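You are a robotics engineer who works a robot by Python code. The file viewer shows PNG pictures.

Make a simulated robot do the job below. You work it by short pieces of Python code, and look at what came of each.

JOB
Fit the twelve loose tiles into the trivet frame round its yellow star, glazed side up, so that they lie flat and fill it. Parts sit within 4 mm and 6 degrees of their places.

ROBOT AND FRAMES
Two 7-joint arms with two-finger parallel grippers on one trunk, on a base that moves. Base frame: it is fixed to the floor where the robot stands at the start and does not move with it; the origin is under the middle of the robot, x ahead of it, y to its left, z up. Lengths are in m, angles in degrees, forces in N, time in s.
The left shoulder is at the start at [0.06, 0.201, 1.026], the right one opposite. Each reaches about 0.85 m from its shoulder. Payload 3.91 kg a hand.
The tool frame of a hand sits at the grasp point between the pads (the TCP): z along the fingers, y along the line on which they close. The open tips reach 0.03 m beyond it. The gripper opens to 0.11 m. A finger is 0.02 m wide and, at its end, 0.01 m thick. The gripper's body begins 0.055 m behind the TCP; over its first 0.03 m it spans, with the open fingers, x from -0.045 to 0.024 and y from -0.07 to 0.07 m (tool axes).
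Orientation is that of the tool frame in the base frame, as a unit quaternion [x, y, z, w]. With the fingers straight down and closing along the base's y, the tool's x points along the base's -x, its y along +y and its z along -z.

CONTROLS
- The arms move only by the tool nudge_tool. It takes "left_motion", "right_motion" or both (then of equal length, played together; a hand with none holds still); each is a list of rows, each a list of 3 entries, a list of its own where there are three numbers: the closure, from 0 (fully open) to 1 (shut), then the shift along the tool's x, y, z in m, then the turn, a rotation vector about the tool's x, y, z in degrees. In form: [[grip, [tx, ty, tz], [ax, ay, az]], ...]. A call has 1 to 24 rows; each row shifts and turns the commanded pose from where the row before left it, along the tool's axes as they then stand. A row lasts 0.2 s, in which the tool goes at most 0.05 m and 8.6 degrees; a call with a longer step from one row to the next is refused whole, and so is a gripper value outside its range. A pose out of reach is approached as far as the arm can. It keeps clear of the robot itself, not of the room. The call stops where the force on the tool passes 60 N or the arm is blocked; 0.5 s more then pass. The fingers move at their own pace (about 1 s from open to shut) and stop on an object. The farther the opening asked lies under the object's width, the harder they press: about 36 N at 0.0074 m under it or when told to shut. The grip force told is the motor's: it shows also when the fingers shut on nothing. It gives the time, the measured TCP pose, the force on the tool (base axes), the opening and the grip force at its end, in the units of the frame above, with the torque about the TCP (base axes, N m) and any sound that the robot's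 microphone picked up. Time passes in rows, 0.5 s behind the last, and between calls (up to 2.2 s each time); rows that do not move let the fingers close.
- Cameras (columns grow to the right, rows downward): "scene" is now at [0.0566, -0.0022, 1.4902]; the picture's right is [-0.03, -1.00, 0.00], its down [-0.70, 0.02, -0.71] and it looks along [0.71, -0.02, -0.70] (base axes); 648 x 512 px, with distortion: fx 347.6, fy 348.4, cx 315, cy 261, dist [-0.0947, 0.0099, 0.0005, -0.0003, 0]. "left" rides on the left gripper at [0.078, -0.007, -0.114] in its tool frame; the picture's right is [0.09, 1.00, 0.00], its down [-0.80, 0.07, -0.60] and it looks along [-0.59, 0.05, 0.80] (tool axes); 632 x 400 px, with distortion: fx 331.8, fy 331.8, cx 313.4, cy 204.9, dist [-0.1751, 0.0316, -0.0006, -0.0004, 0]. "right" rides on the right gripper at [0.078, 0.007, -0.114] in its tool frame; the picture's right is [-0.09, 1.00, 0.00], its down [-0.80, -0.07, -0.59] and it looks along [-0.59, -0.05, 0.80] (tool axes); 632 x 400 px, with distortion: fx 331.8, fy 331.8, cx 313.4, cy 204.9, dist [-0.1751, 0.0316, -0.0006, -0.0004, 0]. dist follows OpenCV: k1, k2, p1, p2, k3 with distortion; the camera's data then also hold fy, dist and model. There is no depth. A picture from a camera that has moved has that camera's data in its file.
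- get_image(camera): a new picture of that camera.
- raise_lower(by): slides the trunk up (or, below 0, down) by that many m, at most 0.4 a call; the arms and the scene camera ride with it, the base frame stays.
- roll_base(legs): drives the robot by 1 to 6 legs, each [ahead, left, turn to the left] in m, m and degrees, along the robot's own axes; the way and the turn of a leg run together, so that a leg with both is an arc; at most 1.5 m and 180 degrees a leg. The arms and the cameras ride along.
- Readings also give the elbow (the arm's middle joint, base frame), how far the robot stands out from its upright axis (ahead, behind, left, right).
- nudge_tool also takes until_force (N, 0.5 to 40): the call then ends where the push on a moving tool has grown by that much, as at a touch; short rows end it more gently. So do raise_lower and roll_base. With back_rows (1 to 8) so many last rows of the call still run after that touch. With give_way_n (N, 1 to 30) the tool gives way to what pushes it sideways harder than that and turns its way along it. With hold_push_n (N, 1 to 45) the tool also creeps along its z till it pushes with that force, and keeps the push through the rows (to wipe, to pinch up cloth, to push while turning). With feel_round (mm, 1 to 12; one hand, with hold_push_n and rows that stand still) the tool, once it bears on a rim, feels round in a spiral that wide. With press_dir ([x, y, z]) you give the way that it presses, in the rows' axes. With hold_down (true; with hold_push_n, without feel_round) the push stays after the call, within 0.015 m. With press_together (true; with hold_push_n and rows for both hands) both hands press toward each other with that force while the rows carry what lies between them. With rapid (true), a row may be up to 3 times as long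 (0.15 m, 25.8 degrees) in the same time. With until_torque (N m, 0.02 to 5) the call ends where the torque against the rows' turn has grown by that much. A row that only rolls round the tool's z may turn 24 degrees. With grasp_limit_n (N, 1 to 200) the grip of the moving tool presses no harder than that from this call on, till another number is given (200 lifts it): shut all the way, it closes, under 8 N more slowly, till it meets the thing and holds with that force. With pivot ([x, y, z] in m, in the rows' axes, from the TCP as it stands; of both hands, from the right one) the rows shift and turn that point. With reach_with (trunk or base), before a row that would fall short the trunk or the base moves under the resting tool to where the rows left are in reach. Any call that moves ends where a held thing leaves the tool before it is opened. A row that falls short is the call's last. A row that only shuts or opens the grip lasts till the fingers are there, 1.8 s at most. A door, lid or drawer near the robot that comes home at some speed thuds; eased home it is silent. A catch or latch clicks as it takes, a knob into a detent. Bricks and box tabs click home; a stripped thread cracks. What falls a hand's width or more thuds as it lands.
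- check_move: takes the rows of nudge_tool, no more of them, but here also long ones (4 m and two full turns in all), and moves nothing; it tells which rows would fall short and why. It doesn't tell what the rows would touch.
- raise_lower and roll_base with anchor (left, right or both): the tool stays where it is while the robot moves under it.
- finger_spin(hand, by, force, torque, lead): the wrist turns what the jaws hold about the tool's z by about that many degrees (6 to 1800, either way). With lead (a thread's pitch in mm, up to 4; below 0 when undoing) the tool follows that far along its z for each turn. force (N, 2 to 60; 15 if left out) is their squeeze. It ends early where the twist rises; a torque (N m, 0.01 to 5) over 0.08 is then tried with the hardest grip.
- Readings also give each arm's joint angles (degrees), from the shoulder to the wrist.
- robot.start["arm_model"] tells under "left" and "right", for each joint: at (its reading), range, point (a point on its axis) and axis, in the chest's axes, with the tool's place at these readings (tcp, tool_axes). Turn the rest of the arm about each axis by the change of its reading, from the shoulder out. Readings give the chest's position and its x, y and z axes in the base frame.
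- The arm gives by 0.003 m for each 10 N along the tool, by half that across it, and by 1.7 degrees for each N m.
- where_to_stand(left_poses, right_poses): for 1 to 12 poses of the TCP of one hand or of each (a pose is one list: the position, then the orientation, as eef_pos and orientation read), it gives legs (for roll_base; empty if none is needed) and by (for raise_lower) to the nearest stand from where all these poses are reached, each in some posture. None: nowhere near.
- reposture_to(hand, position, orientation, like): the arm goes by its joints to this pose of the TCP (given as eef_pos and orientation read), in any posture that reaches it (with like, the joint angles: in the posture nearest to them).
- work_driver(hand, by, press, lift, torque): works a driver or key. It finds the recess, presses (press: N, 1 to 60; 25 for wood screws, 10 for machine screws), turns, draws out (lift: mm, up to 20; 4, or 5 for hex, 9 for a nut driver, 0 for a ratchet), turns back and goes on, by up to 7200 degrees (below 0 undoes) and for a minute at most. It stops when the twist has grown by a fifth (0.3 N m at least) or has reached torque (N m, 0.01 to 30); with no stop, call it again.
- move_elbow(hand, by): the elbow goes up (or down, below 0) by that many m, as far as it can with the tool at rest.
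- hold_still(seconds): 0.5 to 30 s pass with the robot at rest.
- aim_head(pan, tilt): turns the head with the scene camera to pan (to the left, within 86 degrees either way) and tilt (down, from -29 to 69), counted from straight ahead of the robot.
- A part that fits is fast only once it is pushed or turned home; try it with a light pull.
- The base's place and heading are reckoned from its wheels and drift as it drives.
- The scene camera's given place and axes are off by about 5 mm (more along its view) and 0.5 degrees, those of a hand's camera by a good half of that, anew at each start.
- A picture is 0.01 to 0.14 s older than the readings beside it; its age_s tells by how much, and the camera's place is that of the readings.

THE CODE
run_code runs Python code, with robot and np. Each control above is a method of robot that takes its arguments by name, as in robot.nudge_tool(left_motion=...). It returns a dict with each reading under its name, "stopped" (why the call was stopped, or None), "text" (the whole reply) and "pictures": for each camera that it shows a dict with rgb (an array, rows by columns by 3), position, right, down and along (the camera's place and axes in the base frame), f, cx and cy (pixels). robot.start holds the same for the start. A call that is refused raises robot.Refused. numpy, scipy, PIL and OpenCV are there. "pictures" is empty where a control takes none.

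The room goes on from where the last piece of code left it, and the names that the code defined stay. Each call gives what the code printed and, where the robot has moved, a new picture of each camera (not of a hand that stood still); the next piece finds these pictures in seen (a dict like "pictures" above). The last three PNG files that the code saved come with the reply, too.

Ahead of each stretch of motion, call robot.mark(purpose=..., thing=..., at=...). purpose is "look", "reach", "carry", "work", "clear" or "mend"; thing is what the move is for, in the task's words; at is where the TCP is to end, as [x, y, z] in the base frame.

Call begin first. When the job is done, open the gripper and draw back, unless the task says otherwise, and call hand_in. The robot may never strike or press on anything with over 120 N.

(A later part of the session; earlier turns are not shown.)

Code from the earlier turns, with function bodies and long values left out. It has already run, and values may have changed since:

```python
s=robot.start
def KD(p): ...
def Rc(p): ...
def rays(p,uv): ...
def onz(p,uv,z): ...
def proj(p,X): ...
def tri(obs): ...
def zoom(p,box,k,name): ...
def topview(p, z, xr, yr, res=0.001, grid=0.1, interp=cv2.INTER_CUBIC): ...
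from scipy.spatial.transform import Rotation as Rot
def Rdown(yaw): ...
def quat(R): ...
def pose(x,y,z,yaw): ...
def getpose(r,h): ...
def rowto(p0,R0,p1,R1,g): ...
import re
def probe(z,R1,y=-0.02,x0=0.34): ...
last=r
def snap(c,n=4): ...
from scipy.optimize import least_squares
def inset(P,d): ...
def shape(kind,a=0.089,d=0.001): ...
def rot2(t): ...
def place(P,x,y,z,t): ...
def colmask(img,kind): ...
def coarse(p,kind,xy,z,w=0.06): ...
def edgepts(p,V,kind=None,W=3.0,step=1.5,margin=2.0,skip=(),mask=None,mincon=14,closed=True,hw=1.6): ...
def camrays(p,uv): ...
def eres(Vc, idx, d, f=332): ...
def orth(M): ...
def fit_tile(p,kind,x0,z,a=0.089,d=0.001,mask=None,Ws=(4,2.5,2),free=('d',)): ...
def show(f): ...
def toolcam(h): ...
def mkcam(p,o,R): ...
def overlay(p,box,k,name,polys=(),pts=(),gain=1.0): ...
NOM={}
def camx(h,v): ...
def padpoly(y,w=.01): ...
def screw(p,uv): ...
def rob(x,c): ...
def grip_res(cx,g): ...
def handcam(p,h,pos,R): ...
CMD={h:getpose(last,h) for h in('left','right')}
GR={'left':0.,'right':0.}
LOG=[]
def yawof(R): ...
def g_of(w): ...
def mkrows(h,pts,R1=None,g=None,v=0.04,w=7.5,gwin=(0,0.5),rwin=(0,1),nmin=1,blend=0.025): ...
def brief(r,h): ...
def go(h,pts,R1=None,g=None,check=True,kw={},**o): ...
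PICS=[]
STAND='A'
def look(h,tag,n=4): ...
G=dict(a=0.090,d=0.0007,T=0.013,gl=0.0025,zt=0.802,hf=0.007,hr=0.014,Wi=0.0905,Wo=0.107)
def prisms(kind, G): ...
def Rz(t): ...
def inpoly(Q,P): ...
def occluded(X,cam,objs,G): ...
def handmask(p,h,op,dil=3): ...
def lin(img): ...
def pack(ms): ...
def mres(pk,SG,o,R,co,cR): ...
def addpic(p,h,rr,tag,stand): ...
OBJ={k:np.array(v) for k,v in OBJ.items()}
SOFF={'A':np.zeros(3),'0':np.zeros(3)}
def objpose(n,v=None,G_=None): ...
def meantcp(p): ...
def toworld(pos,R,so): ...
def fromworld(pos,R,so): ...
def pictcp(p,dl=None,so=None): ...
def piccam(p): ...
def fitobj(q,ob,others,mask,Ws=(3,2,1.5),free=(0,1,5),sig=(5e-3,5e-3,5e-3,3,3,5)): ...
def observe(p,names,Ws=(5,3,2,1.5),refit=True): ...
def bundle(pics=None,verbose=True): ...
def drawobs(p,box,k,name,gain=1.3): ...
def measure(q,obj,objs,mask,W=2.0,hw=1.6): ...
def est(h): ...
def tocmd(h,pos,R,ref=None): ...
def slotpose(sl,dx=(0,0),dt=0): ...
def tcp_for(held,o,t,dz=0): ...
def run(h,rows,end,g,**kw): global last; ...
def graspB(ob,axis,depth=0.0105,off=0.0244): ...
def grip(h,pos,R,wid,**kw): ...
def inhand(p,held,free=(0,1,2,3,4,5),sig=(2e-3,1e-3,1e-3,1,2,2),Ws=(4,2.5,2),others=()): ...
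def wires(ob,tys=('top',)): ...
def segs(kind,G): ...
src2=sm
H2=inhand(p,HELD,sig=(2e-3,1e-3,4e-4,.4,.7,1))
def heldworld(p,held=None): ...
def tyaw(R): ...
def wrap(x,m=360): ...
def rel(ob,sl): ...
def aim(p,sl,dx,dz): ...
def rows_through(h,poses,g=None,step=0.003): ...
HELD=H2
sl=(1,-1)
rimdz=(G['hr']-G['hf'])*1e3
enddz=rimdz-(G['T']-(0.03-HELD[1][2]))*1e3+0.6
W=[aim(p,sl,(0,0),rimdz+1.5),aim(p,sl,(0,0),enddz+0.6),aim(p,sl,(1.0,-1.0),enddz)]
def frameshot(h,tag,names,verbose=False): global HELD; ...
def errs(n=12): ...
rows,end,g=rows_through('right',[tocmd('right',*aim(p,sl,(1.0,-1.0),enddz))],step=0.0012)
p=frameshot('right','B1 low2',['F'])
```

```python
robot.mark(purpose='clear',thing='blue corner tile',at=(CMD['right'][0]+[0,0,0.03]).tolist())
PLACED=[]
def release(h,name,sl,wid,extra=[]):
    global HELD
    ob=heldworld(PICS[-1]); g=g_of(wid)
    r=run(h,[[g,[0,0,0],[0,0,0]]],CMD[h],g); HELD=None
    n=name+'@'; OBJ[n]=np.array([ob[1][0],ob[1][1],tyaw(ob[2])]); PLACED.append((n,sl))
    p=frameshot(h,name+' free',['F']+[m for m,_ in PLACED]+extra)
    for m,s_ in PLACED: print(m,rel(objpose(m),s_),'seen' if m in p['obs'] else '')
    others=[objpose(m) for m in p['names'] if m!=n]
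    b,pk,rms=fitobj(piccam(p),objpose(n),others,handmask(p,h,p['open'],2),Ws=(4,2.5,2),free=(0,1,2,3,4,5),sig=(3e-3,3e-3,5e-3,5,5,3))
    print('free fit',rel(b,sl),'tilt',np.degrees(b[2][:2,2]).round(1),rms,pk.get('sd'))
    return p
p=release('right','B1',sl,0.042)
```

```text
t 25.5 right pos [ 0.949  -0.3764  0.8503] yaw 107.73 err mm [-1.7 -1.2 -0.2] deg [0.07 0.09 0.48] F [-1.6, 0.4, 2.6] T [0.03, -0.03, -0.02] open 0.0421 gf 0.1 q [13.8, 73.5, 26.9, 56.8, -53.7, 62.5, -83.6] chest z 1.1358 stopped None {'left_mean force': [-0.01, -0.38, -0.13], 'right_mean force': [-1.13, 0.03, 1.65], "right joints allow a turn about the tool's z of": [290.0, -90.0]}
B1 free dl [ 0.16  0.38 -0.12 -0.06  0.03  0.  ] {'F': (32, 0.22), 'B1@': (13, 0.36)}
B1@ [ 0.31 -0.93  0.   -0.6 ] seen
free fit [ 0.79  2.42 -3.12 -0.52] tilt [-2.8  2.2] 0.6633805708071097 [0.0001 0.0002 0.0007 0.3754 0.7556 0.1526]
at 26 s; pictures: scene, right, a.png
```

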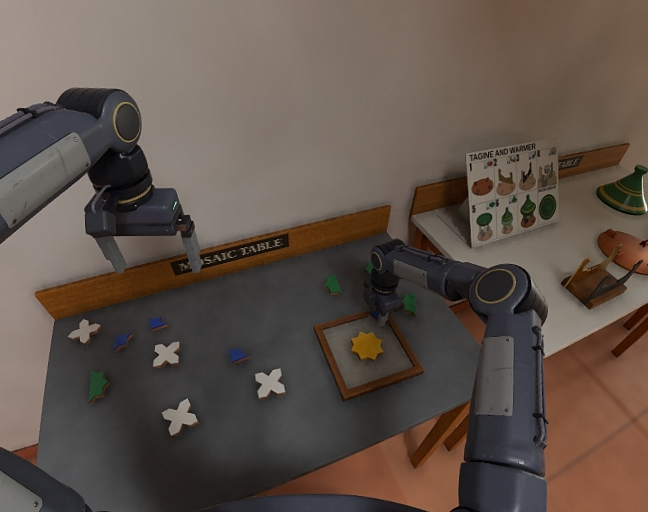

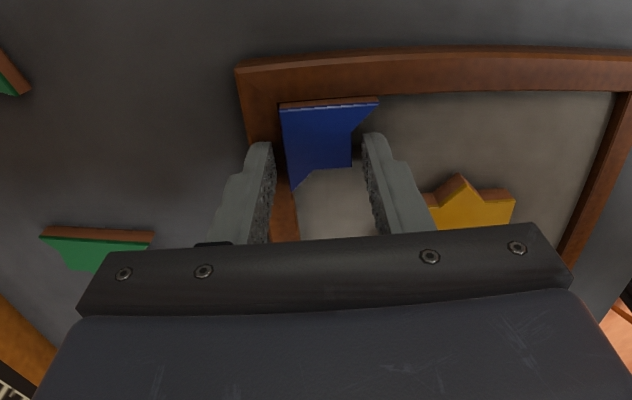

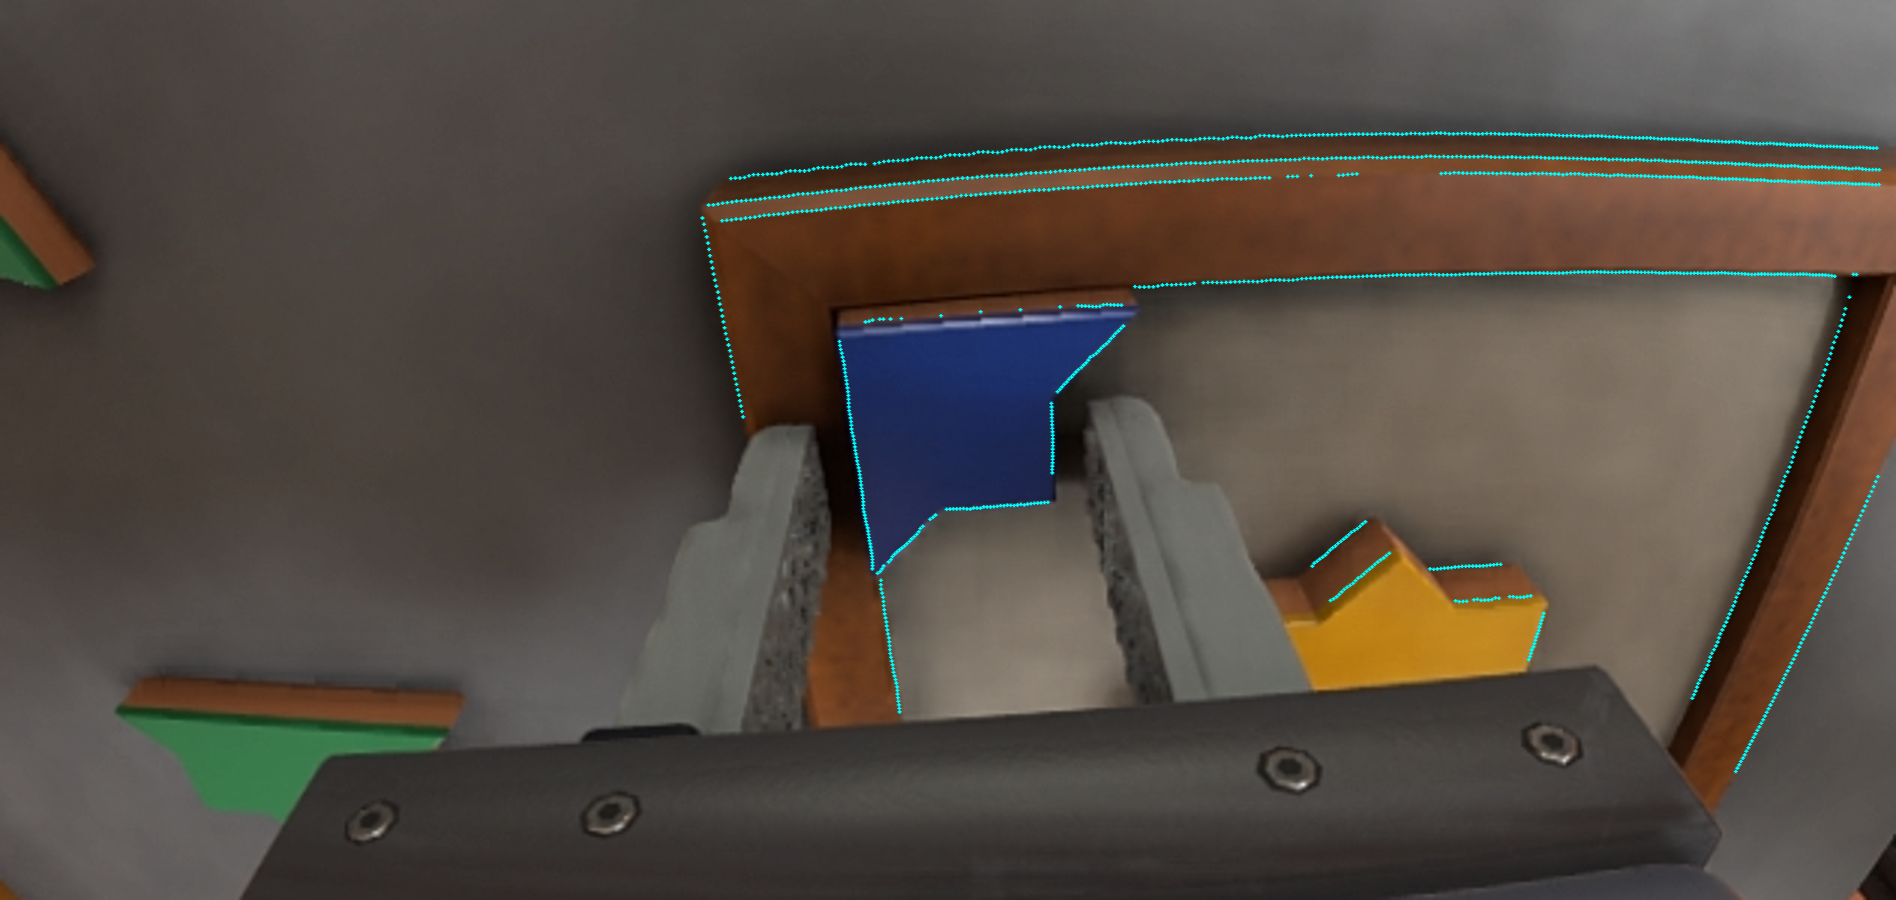

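```python
def cauchy(z,c=1.5): return np.sign(z)*c*np.sqrt(np.log1p((z/c)**2))
def fitobj(q,ob,others,mask,Ws=(3,2,1.5),free=(0,1,5),sig=(5e-3,5e-3,5e-3,3,3,5)):
    kind,o0,R0=ob; SG=segs(kind,G); v=np.zeros(len(free)); fr=list(free); sg=np.array(sig)[fr]
    def mk(v):
        w=np.zeros(6); w[fr]=v; return (kind,o0+w[:3],Rot.from_rotvec(w[3:],degrees=True).as_matrix()@R0)
    for W in Ws:
        b=mk(v); pk=pack(measure(q,b,[b]+list(others),mask,W=W))
        if len(pk['keys'])<4: return ob,pk,None
        for loss in(lambda z:rob(z,1.0),cauchy):
            so=least_squares(lambda v:np.r_[loss(mres(pk,SG,*mk(v)[1:],q['position'],Rc(q))/pk['sg']),v/sg],v,x_scale=sg); v=so.x
    b=mk(v); pk['res']=mres(pk,SG,*b[1:],q['position'],Rc(q)); pk['sd']=np.sqrt(np.diag(np.linalg.inv(so.jac.T@so.jac))); pk['v']=v
    return b,pk,float(np.sqrt(np.mean(pk['res']**2)))
gp=graspB(objpose('B2'),'x',0.0095); R2=Rdown(OBJ['B2'][2]+90)
cp,cR=tocmd('right',gp+[0,0,0.04],R2); c0=CMD['right'][0]
robot.mark(purpose='reach',thing='second blue corner tile',at=gp.tolist())
r=go('right',[c0+[0,0,0.045],(cp[0],cp[1],c0[2]+0.045),cp],cR,g_of(0.05),v=0.04,rwin=(.08,.95),gwin=(.1,.5),blend=0.015)
look('right','B2 pre'); p=PICS[-1]; observe(p,['B2','C2','C3','F','C1']); bundle(); print(OBJ['B2']); errs(3)
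drawobs(p,(0,0,632,300),3,'a.png')
```

```text
t 29.7 right pos [ 0.85   -0.0018  0.8721] yaw 23.65 err mm [-4.1 -1.3 -2.9] deg [-0.22 -0.17  0.47] F [0.2, 0.1, 0.6] T [0.0, -0.03, 0.04] open 0.0491 gf 0.1 q [-30.8, 87.4, 14.6, 44.3, -35.3, 64.9, 28.5] chest z 1.1364 stopped None {"right joints allow a turn about the tool's z of": [160.0, -210.0]}
chi2/n 0.54 a=89.58(0.15) d=0.77(0.03) T=15.16(0.16) gl=3.60(0.16) zt=798.78(0.36) hf=12.09(0.16) hr=19.39(0.15) Wi=90.19(0.09) Wo=107.81(0.08) tp=0.42(0.06) b=0.27(0.15) co=2.01(0.03) ci=1.05(0.16)
CX {'left': array([ 0.07,  0.18, -0.14,  0.08,  0.04, -0.1 ]), 'right': array([-3.17, -2.48,  1.81, -0.23,  0.08,  0.19])} {'A': array([0., 0., 0.]), '0': array([ 0.83,  0.16, -0.21])}
  right B1b lifted [ 0.53 -0.61  0.62 -0.07 -0.06  0.03] {'F': (28, 0.26), 'C1': (24, 0.11)}
  right B1 hover [-0.32  0.22 -0.67 -0.02  0.04 -0.07] {'F': (38, 0.28)}
  right B1 low [ 0.32 -1.12  0.8  -0.06  0.08  0.03] {'F': (36, 0.24)}
  right B1 low2 [ 0.1  -0.36  0.1  -0.05  0.05  0.02] {'F': (36, 0.23)}
  right B1 free [ 0.24  0.41 -0.12 -0.05  0.03  0.  ] {'F': (32, 0.23), 'B1@': (13, 0.37)}
  right B2 pre [-0.57 -0.65  0.08 -0.02  0.02 -0.08] {'B2': (15, 0.1), 'C3': (36, 0.15)}
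[  0.8245   0.0033 -66.3097]
B1 low2     vis est-cmd [-0.14 -1.24 -0.69] [-0.09  0.11 -0.02] | read-est [0.14 1.24 0.69] [ 0.09 -0.11  0.02] | cam-est [-0.33 -0.53 -0.89] [ 0.01  0.01 -0.06]
B1 free     vis est-cmd [-1.05 -1.12 -0.54] [-0.04  0.1   0.48] | read-est [-0.65 -0.08  0.34] [ 0.11 -0.   -0.  ] | cam-est [ 0.17 -0.74 -0.1 ] [-0.01 -0.05 -0.  ]
B2 pre      vis est-cmd [-4.72 -2.09 -3.67] [-0.14 -0.08  0.41] | read-est [0.62 0.8  0.72] [-0.08 -0.09  0.06] | cam-est [ 0.52  0.5  -0.89] [0.13 0.05 0.1 ]
at 30 s; pictures: scene, right, a.png
```

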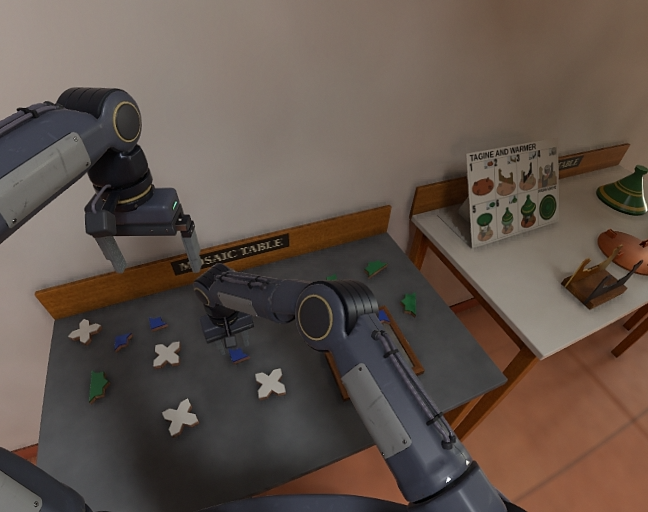

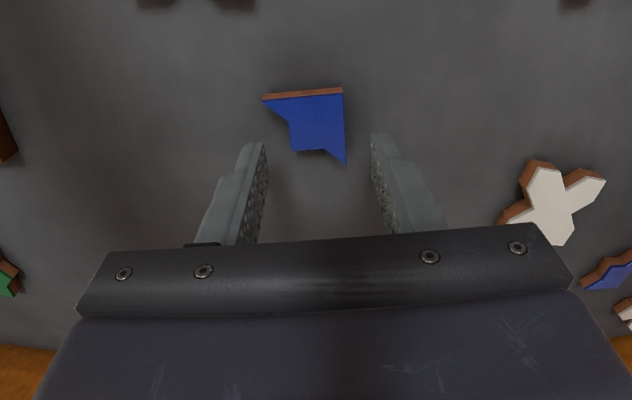

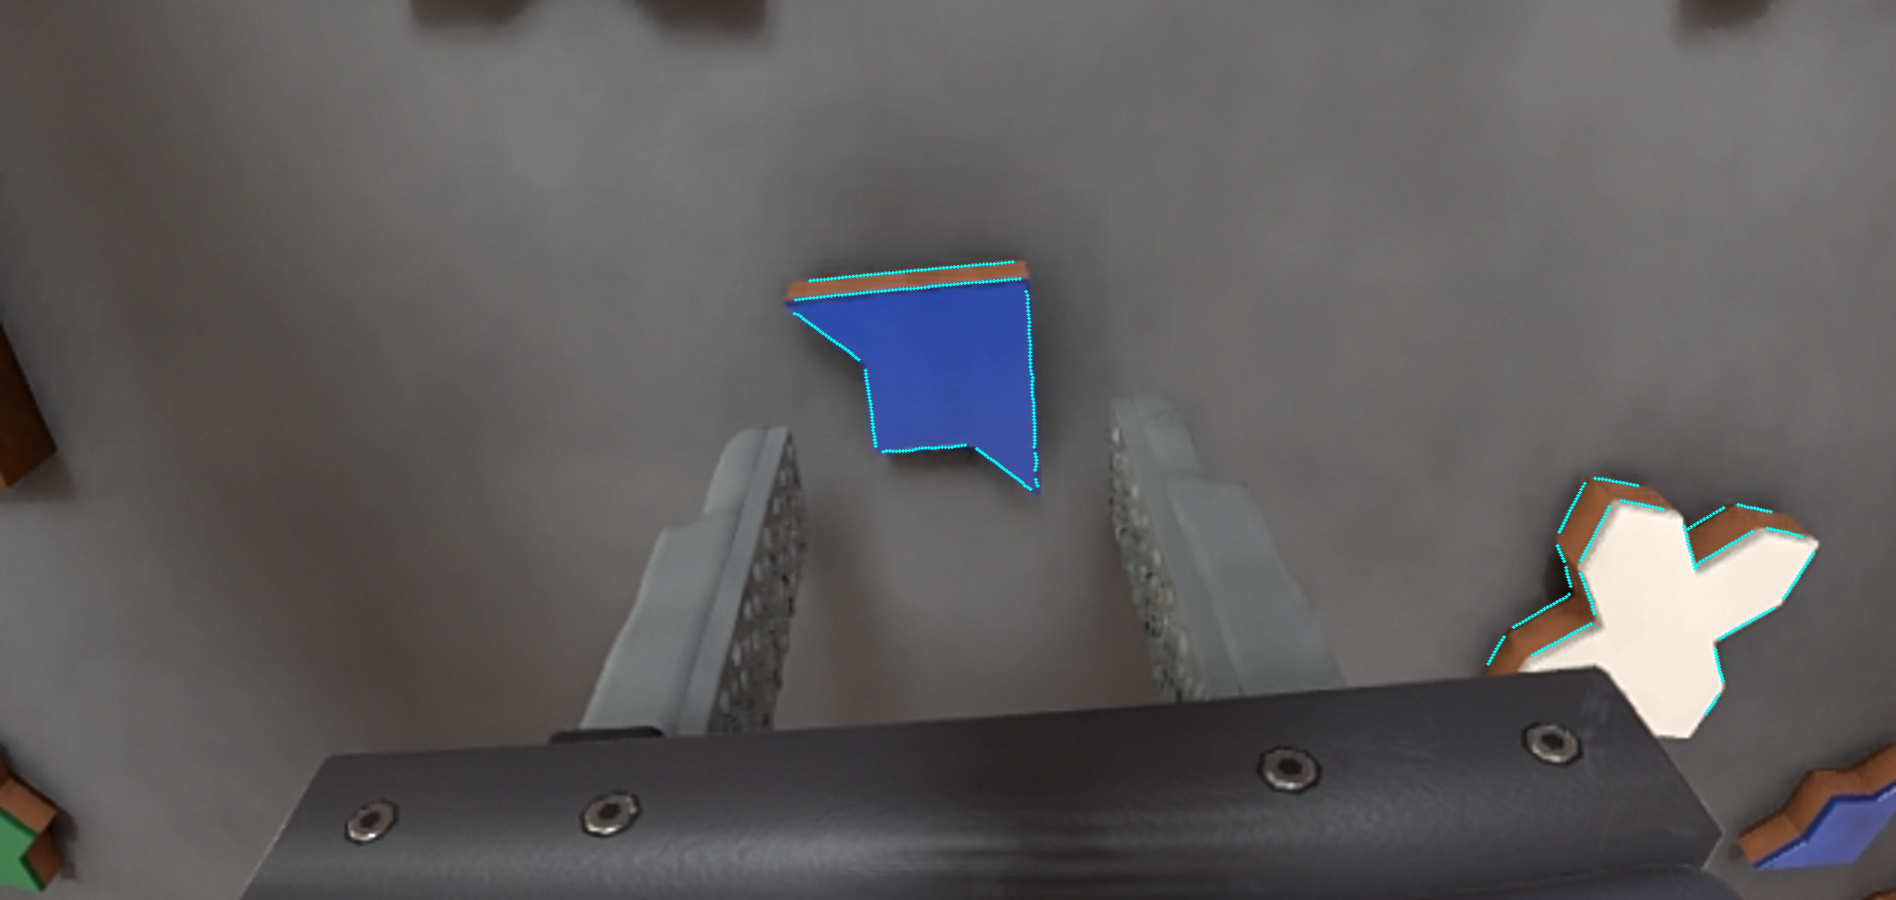

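```python
# restore the commanded orientation that a force stop keeps
k=[i for i,l in enumerate(LOG) if l[2]['stopped']][-1]; pr,Rr=getpose(LOG[k][2],'right'); Q=LOG[k][1][1]@Rr.T
pstop=(LOG[k][1][0]+LOG[k-1][1][0])/2
CMD['right']=(pstop+Q@(CMD['right'][0]-pr),Q@CMD['right'][1]); PICS[-1]['cmd']=CMD['right']; errs(1)
def run(h,rows,end,g,**kw):
    global last
    p,R=CMD[h]; r=robot.nudge_tool(**{h+'_motion':rows},**kw); CMD[h]=end; GR[h]=g; last=r
    if r['stopped']:
        m=re.search(r'stopped in row (\d+)',r['stopped'])
        if m and "row's line" in r['stopped']:
            for row in rows[:int(m.group(1))]: a,A=p,R; p=p+R@np.array(row[1]); R=R@Rot.from_rotvec(row[2],degrees=True).as_matrix()
            d=p-a; t=(getpose(r,h)[0]-a)@d/(d@d+1e-12); CMD[h]=(a+t*d,A@Rot.from_rotvec(np.array(row[2])*np.clip(t,0,1),degrees=True).as_matrix()); GR[h]=row[0]
        else: CMD[h]=getpose(r,h)
    LOG.append((h,CMD[h],{k:v for k,v in r.items() if k!='pictures'})); brief(r,h); return r
def brief(r,h):
    p,R=getpose(r,h); dv=Rot.from_matrix(R@CMD[h][1].T).as_rotvec(degrees=True)
    print('t',r['time'],h,p,'yaw %.1f'%yawof(R),'err',((p-CMD[h][0])*1000).round(1),dv.round(2),'F',r[h+'_wrist_force'],r.get(h+'_mean force',''),'T',r[h+'_ft_torque'],'open',r[h+'_opening'],'gf',r[h+'_grasp_force'],'q',r[h+'_joint angles'],'cz',r['chest position'][2],'STOP' if r['stopped'] else '',r['stopped'] or '',{k:v for k,v in r.items() if k not in s and k!='pictures' and 'mean force' not in k and 'allow' not in k and 'stopped' not in k})
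def take(h,name,gp,R,wid,around=[]):
    global HELD
    ob=objpose(name); r=grip(h,gp,R,wid)
    look(h,name+' held'); p=PICS[-1]; observe(p,around); bundle(verbose=False); tp,tR=pictcp(p)
    pred=(name[0],tR.T@(ob[1]-tp),tR.T@ob[2]); print('pred',pred[1]*1e3)
    HELD=inhand(p,pred,sig=(2e-3,2e-3,4e-4,.3,.5,2),Ws=(5,3,2)); p['held']=HELD; errs(2)
    overlay(p,(180,50,460,240),5,'a.png',[],p['heldpk']['pts'],1.3); return p
gp=graspB(objpose('B2'),'x',0.0098,0.0247)
p=take('right','B2',gp,Rdown(OBJ['B2'][2]+90),0.0268,['C3'])
```

```text
B2 pre      vis est-cmd [-0.92  0.17 -0.25] [ 0.03 -0.01  0.1 ] | read-est [0.62 0.8  0.72] [-0.08 -0.09  0.06] | cam-est [ 0.52  0.5  -0.89] [0.13 0.05 0.1 ]
t 32.3 right [ 0.8552 -0.0024  0.8371] yaw 23.7 err [ 0.8 -0.9  2.7] [-0.2  -0.05  0.06] F [0.0, 1.0, 1.8] [-0.13, 0.17, 0.64] T [0.0, 0.0, 0.0] open 0.0304 gf 14.1 q [-30.3, 92.6, 13.9, 39.6, -35.3, 63.8, 27.1] cz 1.1364   {}
pred [25.2179 17.0282 22.3198]
in hand [24.71 15.57 22.35] up [ 0.39 -0.29] yaw -90.11 rms 0.11 n 14 sd [0.0001 0.0001 0.0002 0.2812 0.291  0.1432]
B2 pre      vis est-cmd [-0.71  0.16 -0.24] [ 0.03 -0.02  0.07] | read-est [0.41 0.81 0.71] [-0.09 -0.08  0.09] | cam-est [ 0.31  0.51 -0.9 ] [0.13 0.06 0.12]
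B2 held     vis est-cmd [ 0.03 -0.62  1.9 ] [-0.17 -0.04  0.13] | read-est [ 0.75 -0.3   0.81] [-0.03 -0.02 -0.07] | cam-est [ 0.7   0.25 -0.36] [ 0.11 -0.02 -0.05]
at 32 s; pictures: scene, right, a.png
```

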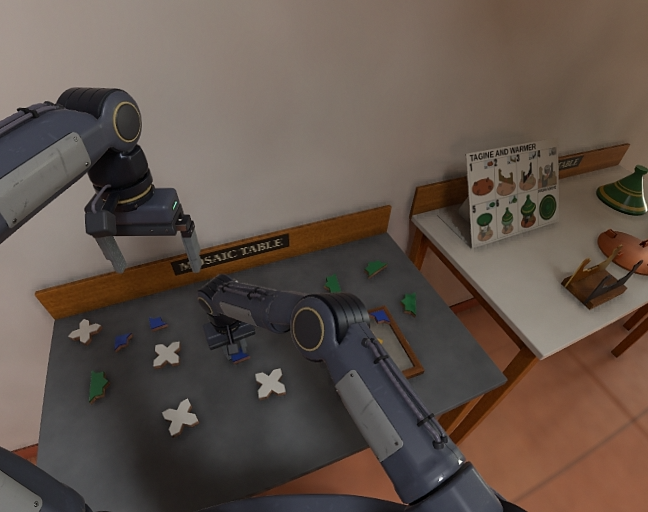

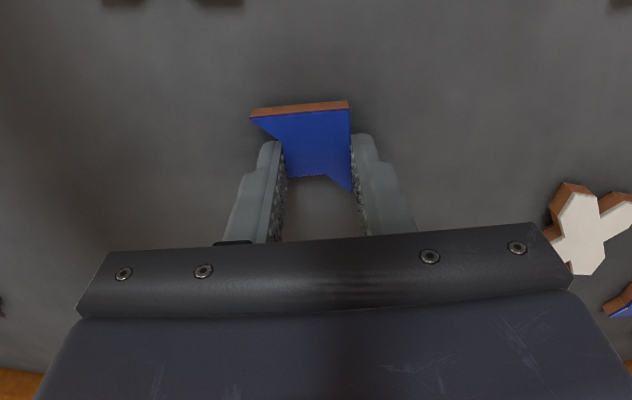

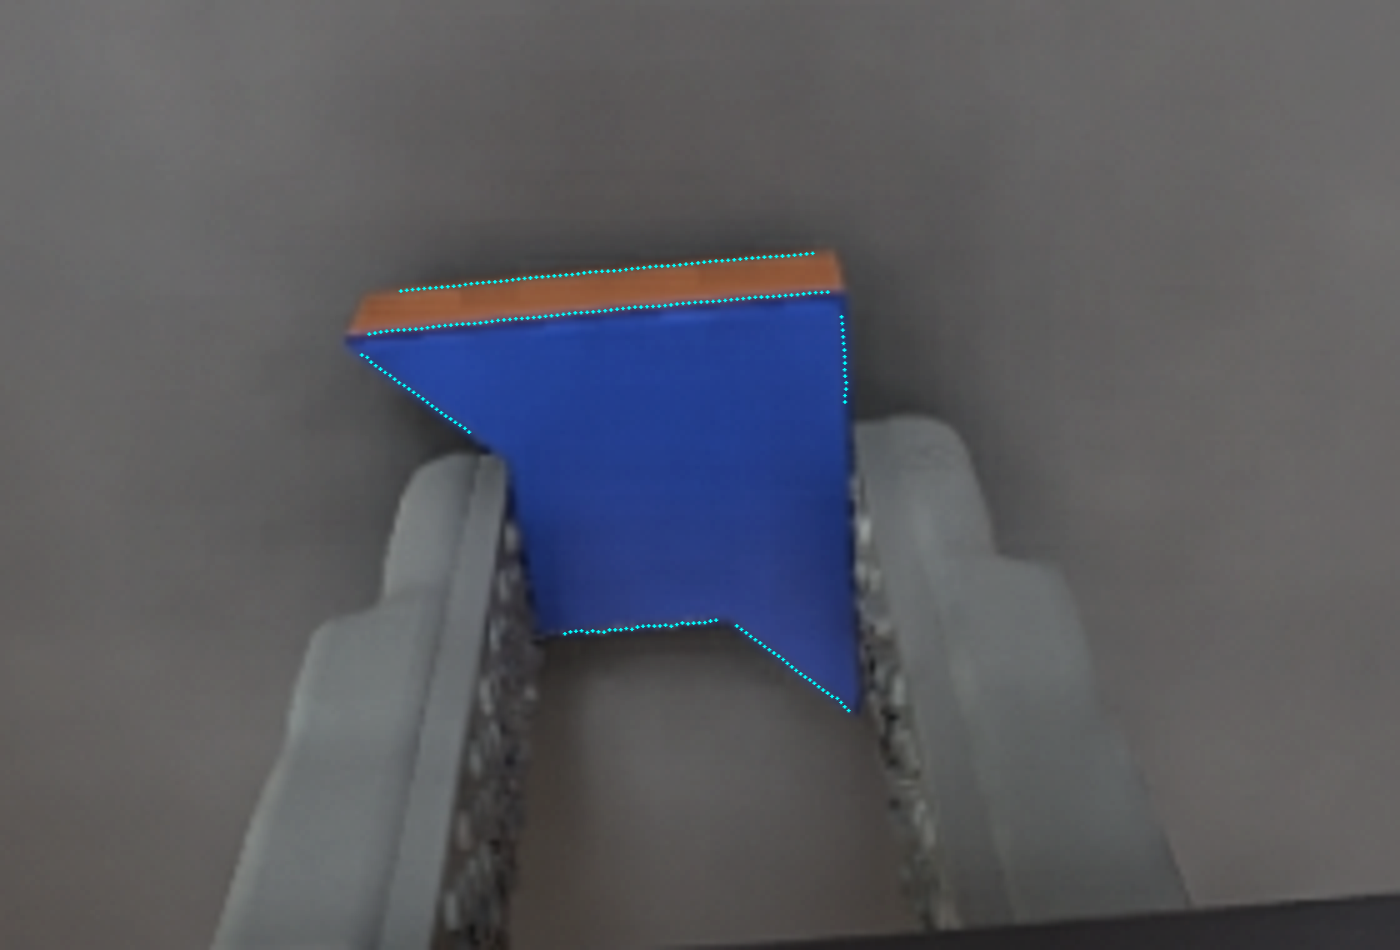

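```python
sl=(-1,-1); tp1,tR1=tcp_for(HELD,*slotpose(sl,(0.0005,0.0005)),dz=0.0125)
robot.mark(purpose='carry',thing='second blue corner tile',at=(tp1-[0,0,0.009]).tolist())
r=go('right',[CMD['right'][0]+[0,0,0.010]],v=0.004)
look('right','B2 lifted'); p=PICS[-1]; H2=inhand(p,HELD,sig=(2e-3,2e-3,2e-3,2,3,2)); p['held']=HELD
observe(p,['C3']); bundle(verbose=False); errs(2)
def abscmd(h,pos,R):
    """map pose to command, by the mean offset of the last few pictures"""
    L=[p for p in PICS if p['h']==h and p.get('obs') and 'q' in p and p.get('epoch',0)==EPOCH[h]][-4:]
    dp=[];dr=[]
    for p in L:
        ep,eR=fromworld(*pictcp(p),SOFF[p['stand']]); dp.append(ep-p['cmd'][0]); dr.append(Rot.from_matrix(eR@p['cmd'][1].T).as_rotvec())
    pos,R=fromworld(np.array(pos,float),R,SOFF[STAND])
    if not L: return pos,R
    return pos-np.mean(dp,0),Rot.from_rotvec(-np.mean(dr,0)).as_matrix()@R
EPOCH={'left':1,'right':1}
for p_ in PICS[-3:]: p_['epoch']=1
_look=look
def look(h,tag,n=4):
    q=_look(h,tag,n); PICS[-1]['epoch']=EPOCH[h]; return q
def carry(h,sl,dx,dz,zc=0.885,dt=0,v=0.035,via=[]):
    tp1,tR1=tcp_for(HELD,*slotpose(sl,np.array(dx)*1e-3,dt),dz=dz*1e-3); cp,cR=abscmd(h,tp1,tR1); c0=CMD[h][0]
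    rows,end,g=mkrows(h,[(c0[0],c0[1],zc)]+via+[(cp[0],cp[1],zc),cp+[0,0,0.003]],cR,rwin=(.06,.92),v=v,w=8.4,blend=0.012)
    rows+=[[g,[0,0,0.002],[0,0,0]],[g,[0,0,0.001],[0,0,0]]]; end=(end[0]+end[1]@[0,0,0.003],end[1])
    assert len(rows)<=24,len(rows)
    t=robot.check_move(**{h+'_motion':rows})['text']; assert 'every row' in t,t
    return run(h,rows,end,g)
if not r['stopped'] and np.linalg.norm(H2[1]-HELD[1])<0.0012:
    r=carry('right',sl,(0.5,0.5),12.5)
    if not r['stopped']:
        p=frameshot('right','B2 hover',['F','B1@']); print(rel(heldworld(p),sl)); errs(2); print(rel(objpose('B1@'),(1,-1)),OBJ['F'])
```

```text
t 33.4 right [ 0.8547 -0.0009  0.8448] yaw 23.7 err [0.3 0.6 0.4] [-0.2  -0.05  0.06] F [0.3, -0.5, 0.9]  T [0.01, -0.02, 0.03] open 0.0304 gf 13.8 q [-30.5, 91.7, 14.0, 40.0, -35.0, 64.5, 27.1] cz 1.1364   {}
in hand [24.97 15.39 21.69] up [ 0.43 -1.76] yaw -90.63 rms 0.11 n 14 sd [0.0002 0.0001 0.0006 1.0379 0.3831 0.3277]
B2 held     vis est-cmd [ 0.02 -0.61  1.92] [-0.16 -0.04  0.13] | read-est [ 0.76 -0.31  0.79] [-0.03 -0.02 -0.07] | cam-est [ 0.7   0.24 -0.38] [ 0.11 -0.02 -0.05]
B2 lifted   vis est-cmd [0.12 0.56 0.61] [-0.15 -0.08  0.07] | read-est [ 0.16  0.03 -0.2 ] [-0.04  0.02 -0.01] | cam-est [-0.18  0.01  0.75] [ 0.13  0.01 -0.02]
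t 38.0 right [ 0.8086 -0.4205  0.8599] yaw 107.2 err [-0.1  0.8 -0.2] [ 0.07 -0.02 -0.03] F [-0.2, -0.2, 0.2]  T [0.0, -0.02, 0.0] open 0.0304 gf 13.9 q [23.1, 53.7, 21.6, 96.5, -58.2, 44.8, -70.9] cz 1.136   {}
B2 hover dl [ 0.53 -0.48 -0.18  0.06 -0.07 -0.11] {'F': (31, 0.18), 'B1@': (16, 0.17)}
in hand [25.1  15.47 22.05] up [ 0.64 -0.04] yaw -90.14 rms 0.51 n 14 sd [0.0001 0.0001 0.0002 0.376  0.3245 0.1825]
[ 1.27 -0.01 11.19 -0.19]
B2 lifted   vis est-cmd [0.1  0.57 0.63] [-0.15 -0.07  0.08] | read-est [ 0.18  0.01 -0.22] [-0.04  0.02 -0.02] | cam-est [-0.16 -0.01  0.73] [ 0.13  0.01 -0.02]
B2 hover    vis est-cmd [ 0.5   0.08 -0.68] [ 0.11 -0.03 -0.14] | read-est [-0.61  0.7   0.46] [-0.05  0.01  0.11] | cam-est [-0.45  0.25 -0.11] [-0.07  0.13  0.11]
[ 0.34 -0.85  0.   -0.57] [ 0.8591 -0.3377 17.4742]
at 38 s; pictures: scene, right, a.png
```

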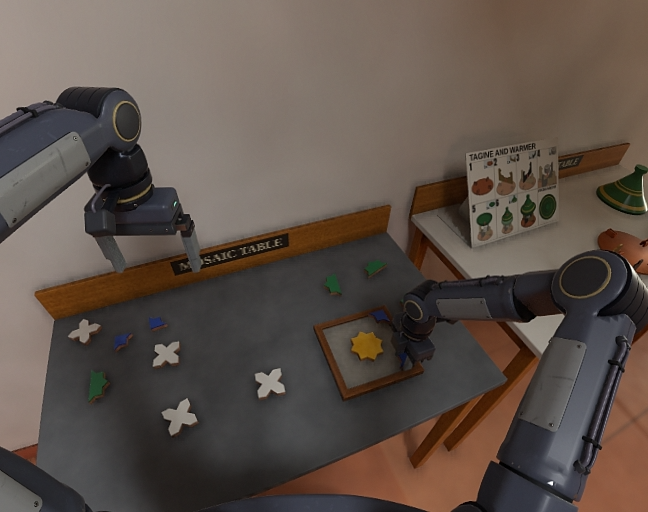

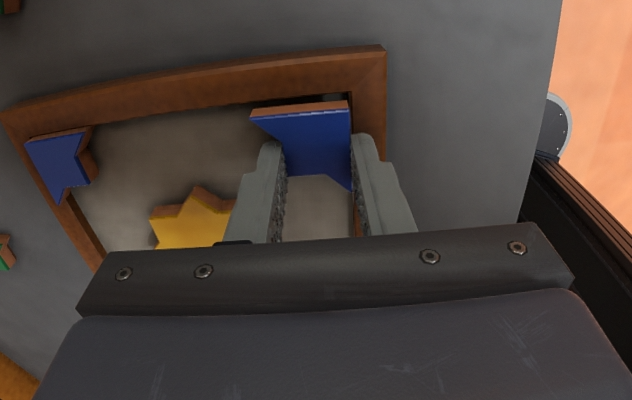

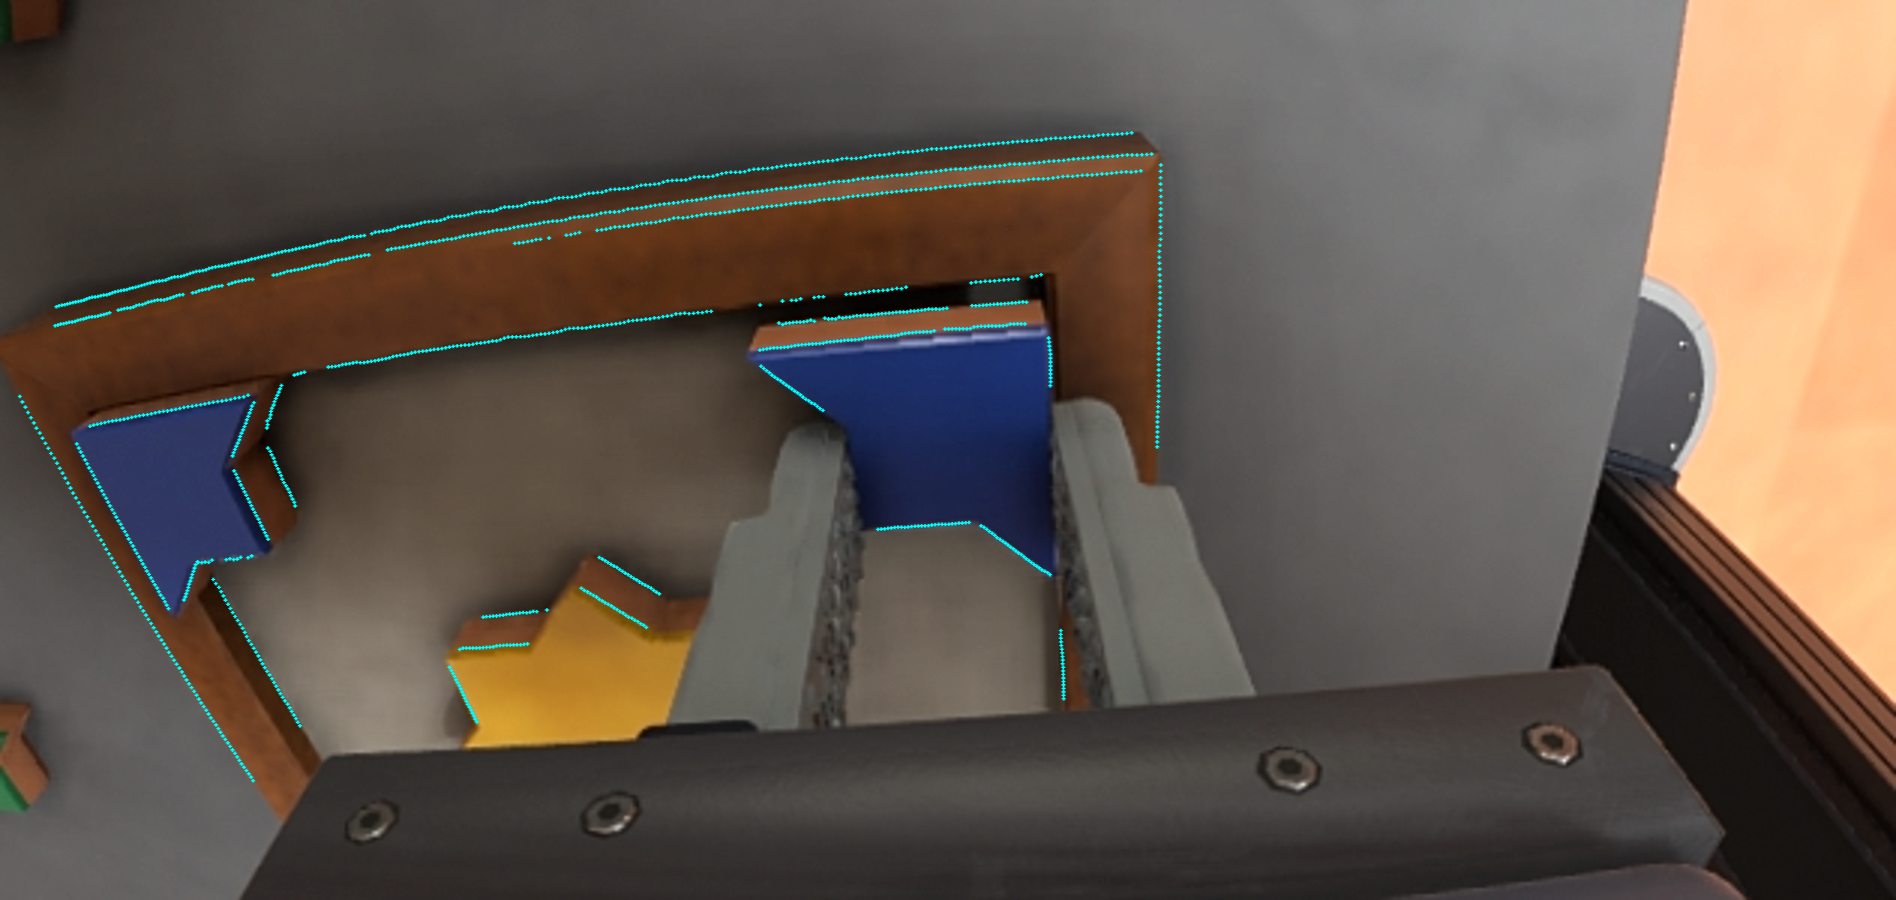

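```python
exec(src2.replace("'gl':0.35 if kind in 'CF' else 0.22","'gl':0.35 if kind in 'CF' else 0.55"))
q=piccam(p); print('cam',q['position'])
for z in(0.05,0.1,0.15,0.2,0.3): print(z,onz(q,[(571,125),(549,93),(557,160),(535,160),(631,228),(600,335),(519,221)],z)[:,:2].round(3).tolist())
zoom(q,(480,70,632,400),4,'b.png')
H0=[p_ for p_ in PICS if p_['tag']=='B2 held'][0]['held']
HELD=inhand(p,H0,sig=(1e-3,1e-3,1.5e-4,.2,.3,.5),Ws=(2.5,2),others=[objpose('F')]); p['held']=HELD; print(rel(heldworld(p),sl))
def tipdz(level,margin=0.8): # tile height over its place (mm) with the fingertips just over a level given from the tile tops
    return level+(0.03-HELD[1][2])*1e3+margin
enddz=tipdz(-6.3); print(enddz)
W=[aim(p,sl,(0.3,0.3),9),aim(p,sl,(0,0),5.5),aim(p,sl,(-1.1,-1.1),enddz)]
r=run('right',*rows_through('right',[abscmd('right',*w) for w in W],step=0.0025),until_force=4)
def frameshot(h,tag,names,verbose=False):
    global HELD
    look(h,tag); p=PICS[-1]; p['held']=HELD
    observe(p,names,Ws=(5,3,2)); bundle(verbose=False); observe(p,names,Ws=(2,),refit=False); bundle(verbose=verbose)
    print(tag,'dl',np.r_[p['dl'][:3]*1e3,p['dl'][3:]].round(2),{n:(len(k['res']),round(float(np.sqrt(np.mean(k['res']**2))),2)) for n,k in p['obs'].items()})
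    if HELD is not None:
        HELD=inhand(p,H0,sig=(1e-3,1e-3,1.5e-4,.2,.3,.5),Ws=(3,2),others=[objpose(n) for n in names]); p['held']=HELD
    overlay(p,(0,0,632,300),3,'a.png',[],[u for pk in list(p['obs'].values())+([p['heldpk']] if HELD else []) for u in pk['pts']],1.3); errs(1)
    return p
p=frameshot('right','B2 low',['F','B1@']); print(rel(heldworld(p),sl))
```

```text
cam [ 0.8269 -0.4945  0.9713]
0.05 [[-0.08, -0.32], [0.066, -0.39], [-0.107, -0.189], [-0.018, -0.167], [-0.752, 0.009], [-1.376, 0.833], [-0.114, 0.088]]
0.1 [[-0.031, -0.329], [0.107, -0.396], [-0.057, -0.206], [0.027, -0.185], [-0.666, -0.018], [-1.256, 0.76], [-0.063, 0.057]]
0.15 [[0.018, -0.339], [0.149, -0.401], [-0.006, -0.222], [0.073, -0.202], [-0.58, -0.045], [-1.137, 0.688], [-0.012, 0.025]]
0.2 [[0.068, -0.348], [0.19, -0.407], [0.045, -0.239], [0.119, -0.22], [-0.495, -0.073], [-1.017, 0.616], [0.039, -0.007]]
0.3 [[0.166, -0.367], [0.272, -0.418], [0.146, -0.272], [0.211, -0.256], [-0.323, -0.127], [-0.778, 0.472], [0.141, -0.07]]
in hand [24.88 15.47 22.26] up [ 0.42 -0.21] yaw -90.12 rms 0.55 n 14 sd [0.0001 0.0001 0.0001 0.1949 0.2676 0.134 ]
[ 1.27  0.22 10.99 -0.21]
2.2421121261233674
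t 39.6 right [ 0.8087 -0.4225  0.8499] yaw 107.2 err [ 1.4  0.7 -0.4] [-0.09 -0.03 -0.07] F [0.1, 1.0, -0.6]  T [0.02, -0.01, 0.06] open 0.0304 gf 13.5 q [23.2, 54.7, 20.8, 96.2, -59.0, 43.8, -70.6] cz 1.136   {}
B2 low dl [ 0.13 -0.01  0.53  0.06 -0.1  -0.06] {'F': (31, 0.18), 'B1@': (16, 0.28)}
in hand [24.77 15.59 22.3 ] up [ 0.31 -0.23] yaw -90.09 rms 0.45 n 10 sd [0.0002 0.0001 0.0001 0.1971 0.2799 0.1387]
B2 low      vis est-cmd [ 1.14  0.56 -0.35] [-0.06 -0.06 -0.14] | read-est [ 0.28  0.13 -0.02] [-0.03  0.03  0.07] | cam-est [-0.54 -0.11 -1.05] [-0.1   0.17  0.04]
[-0.02 -0.79  1.52 -0.22]
at 40 s; pictures: scene, right, b.png, a.png
```

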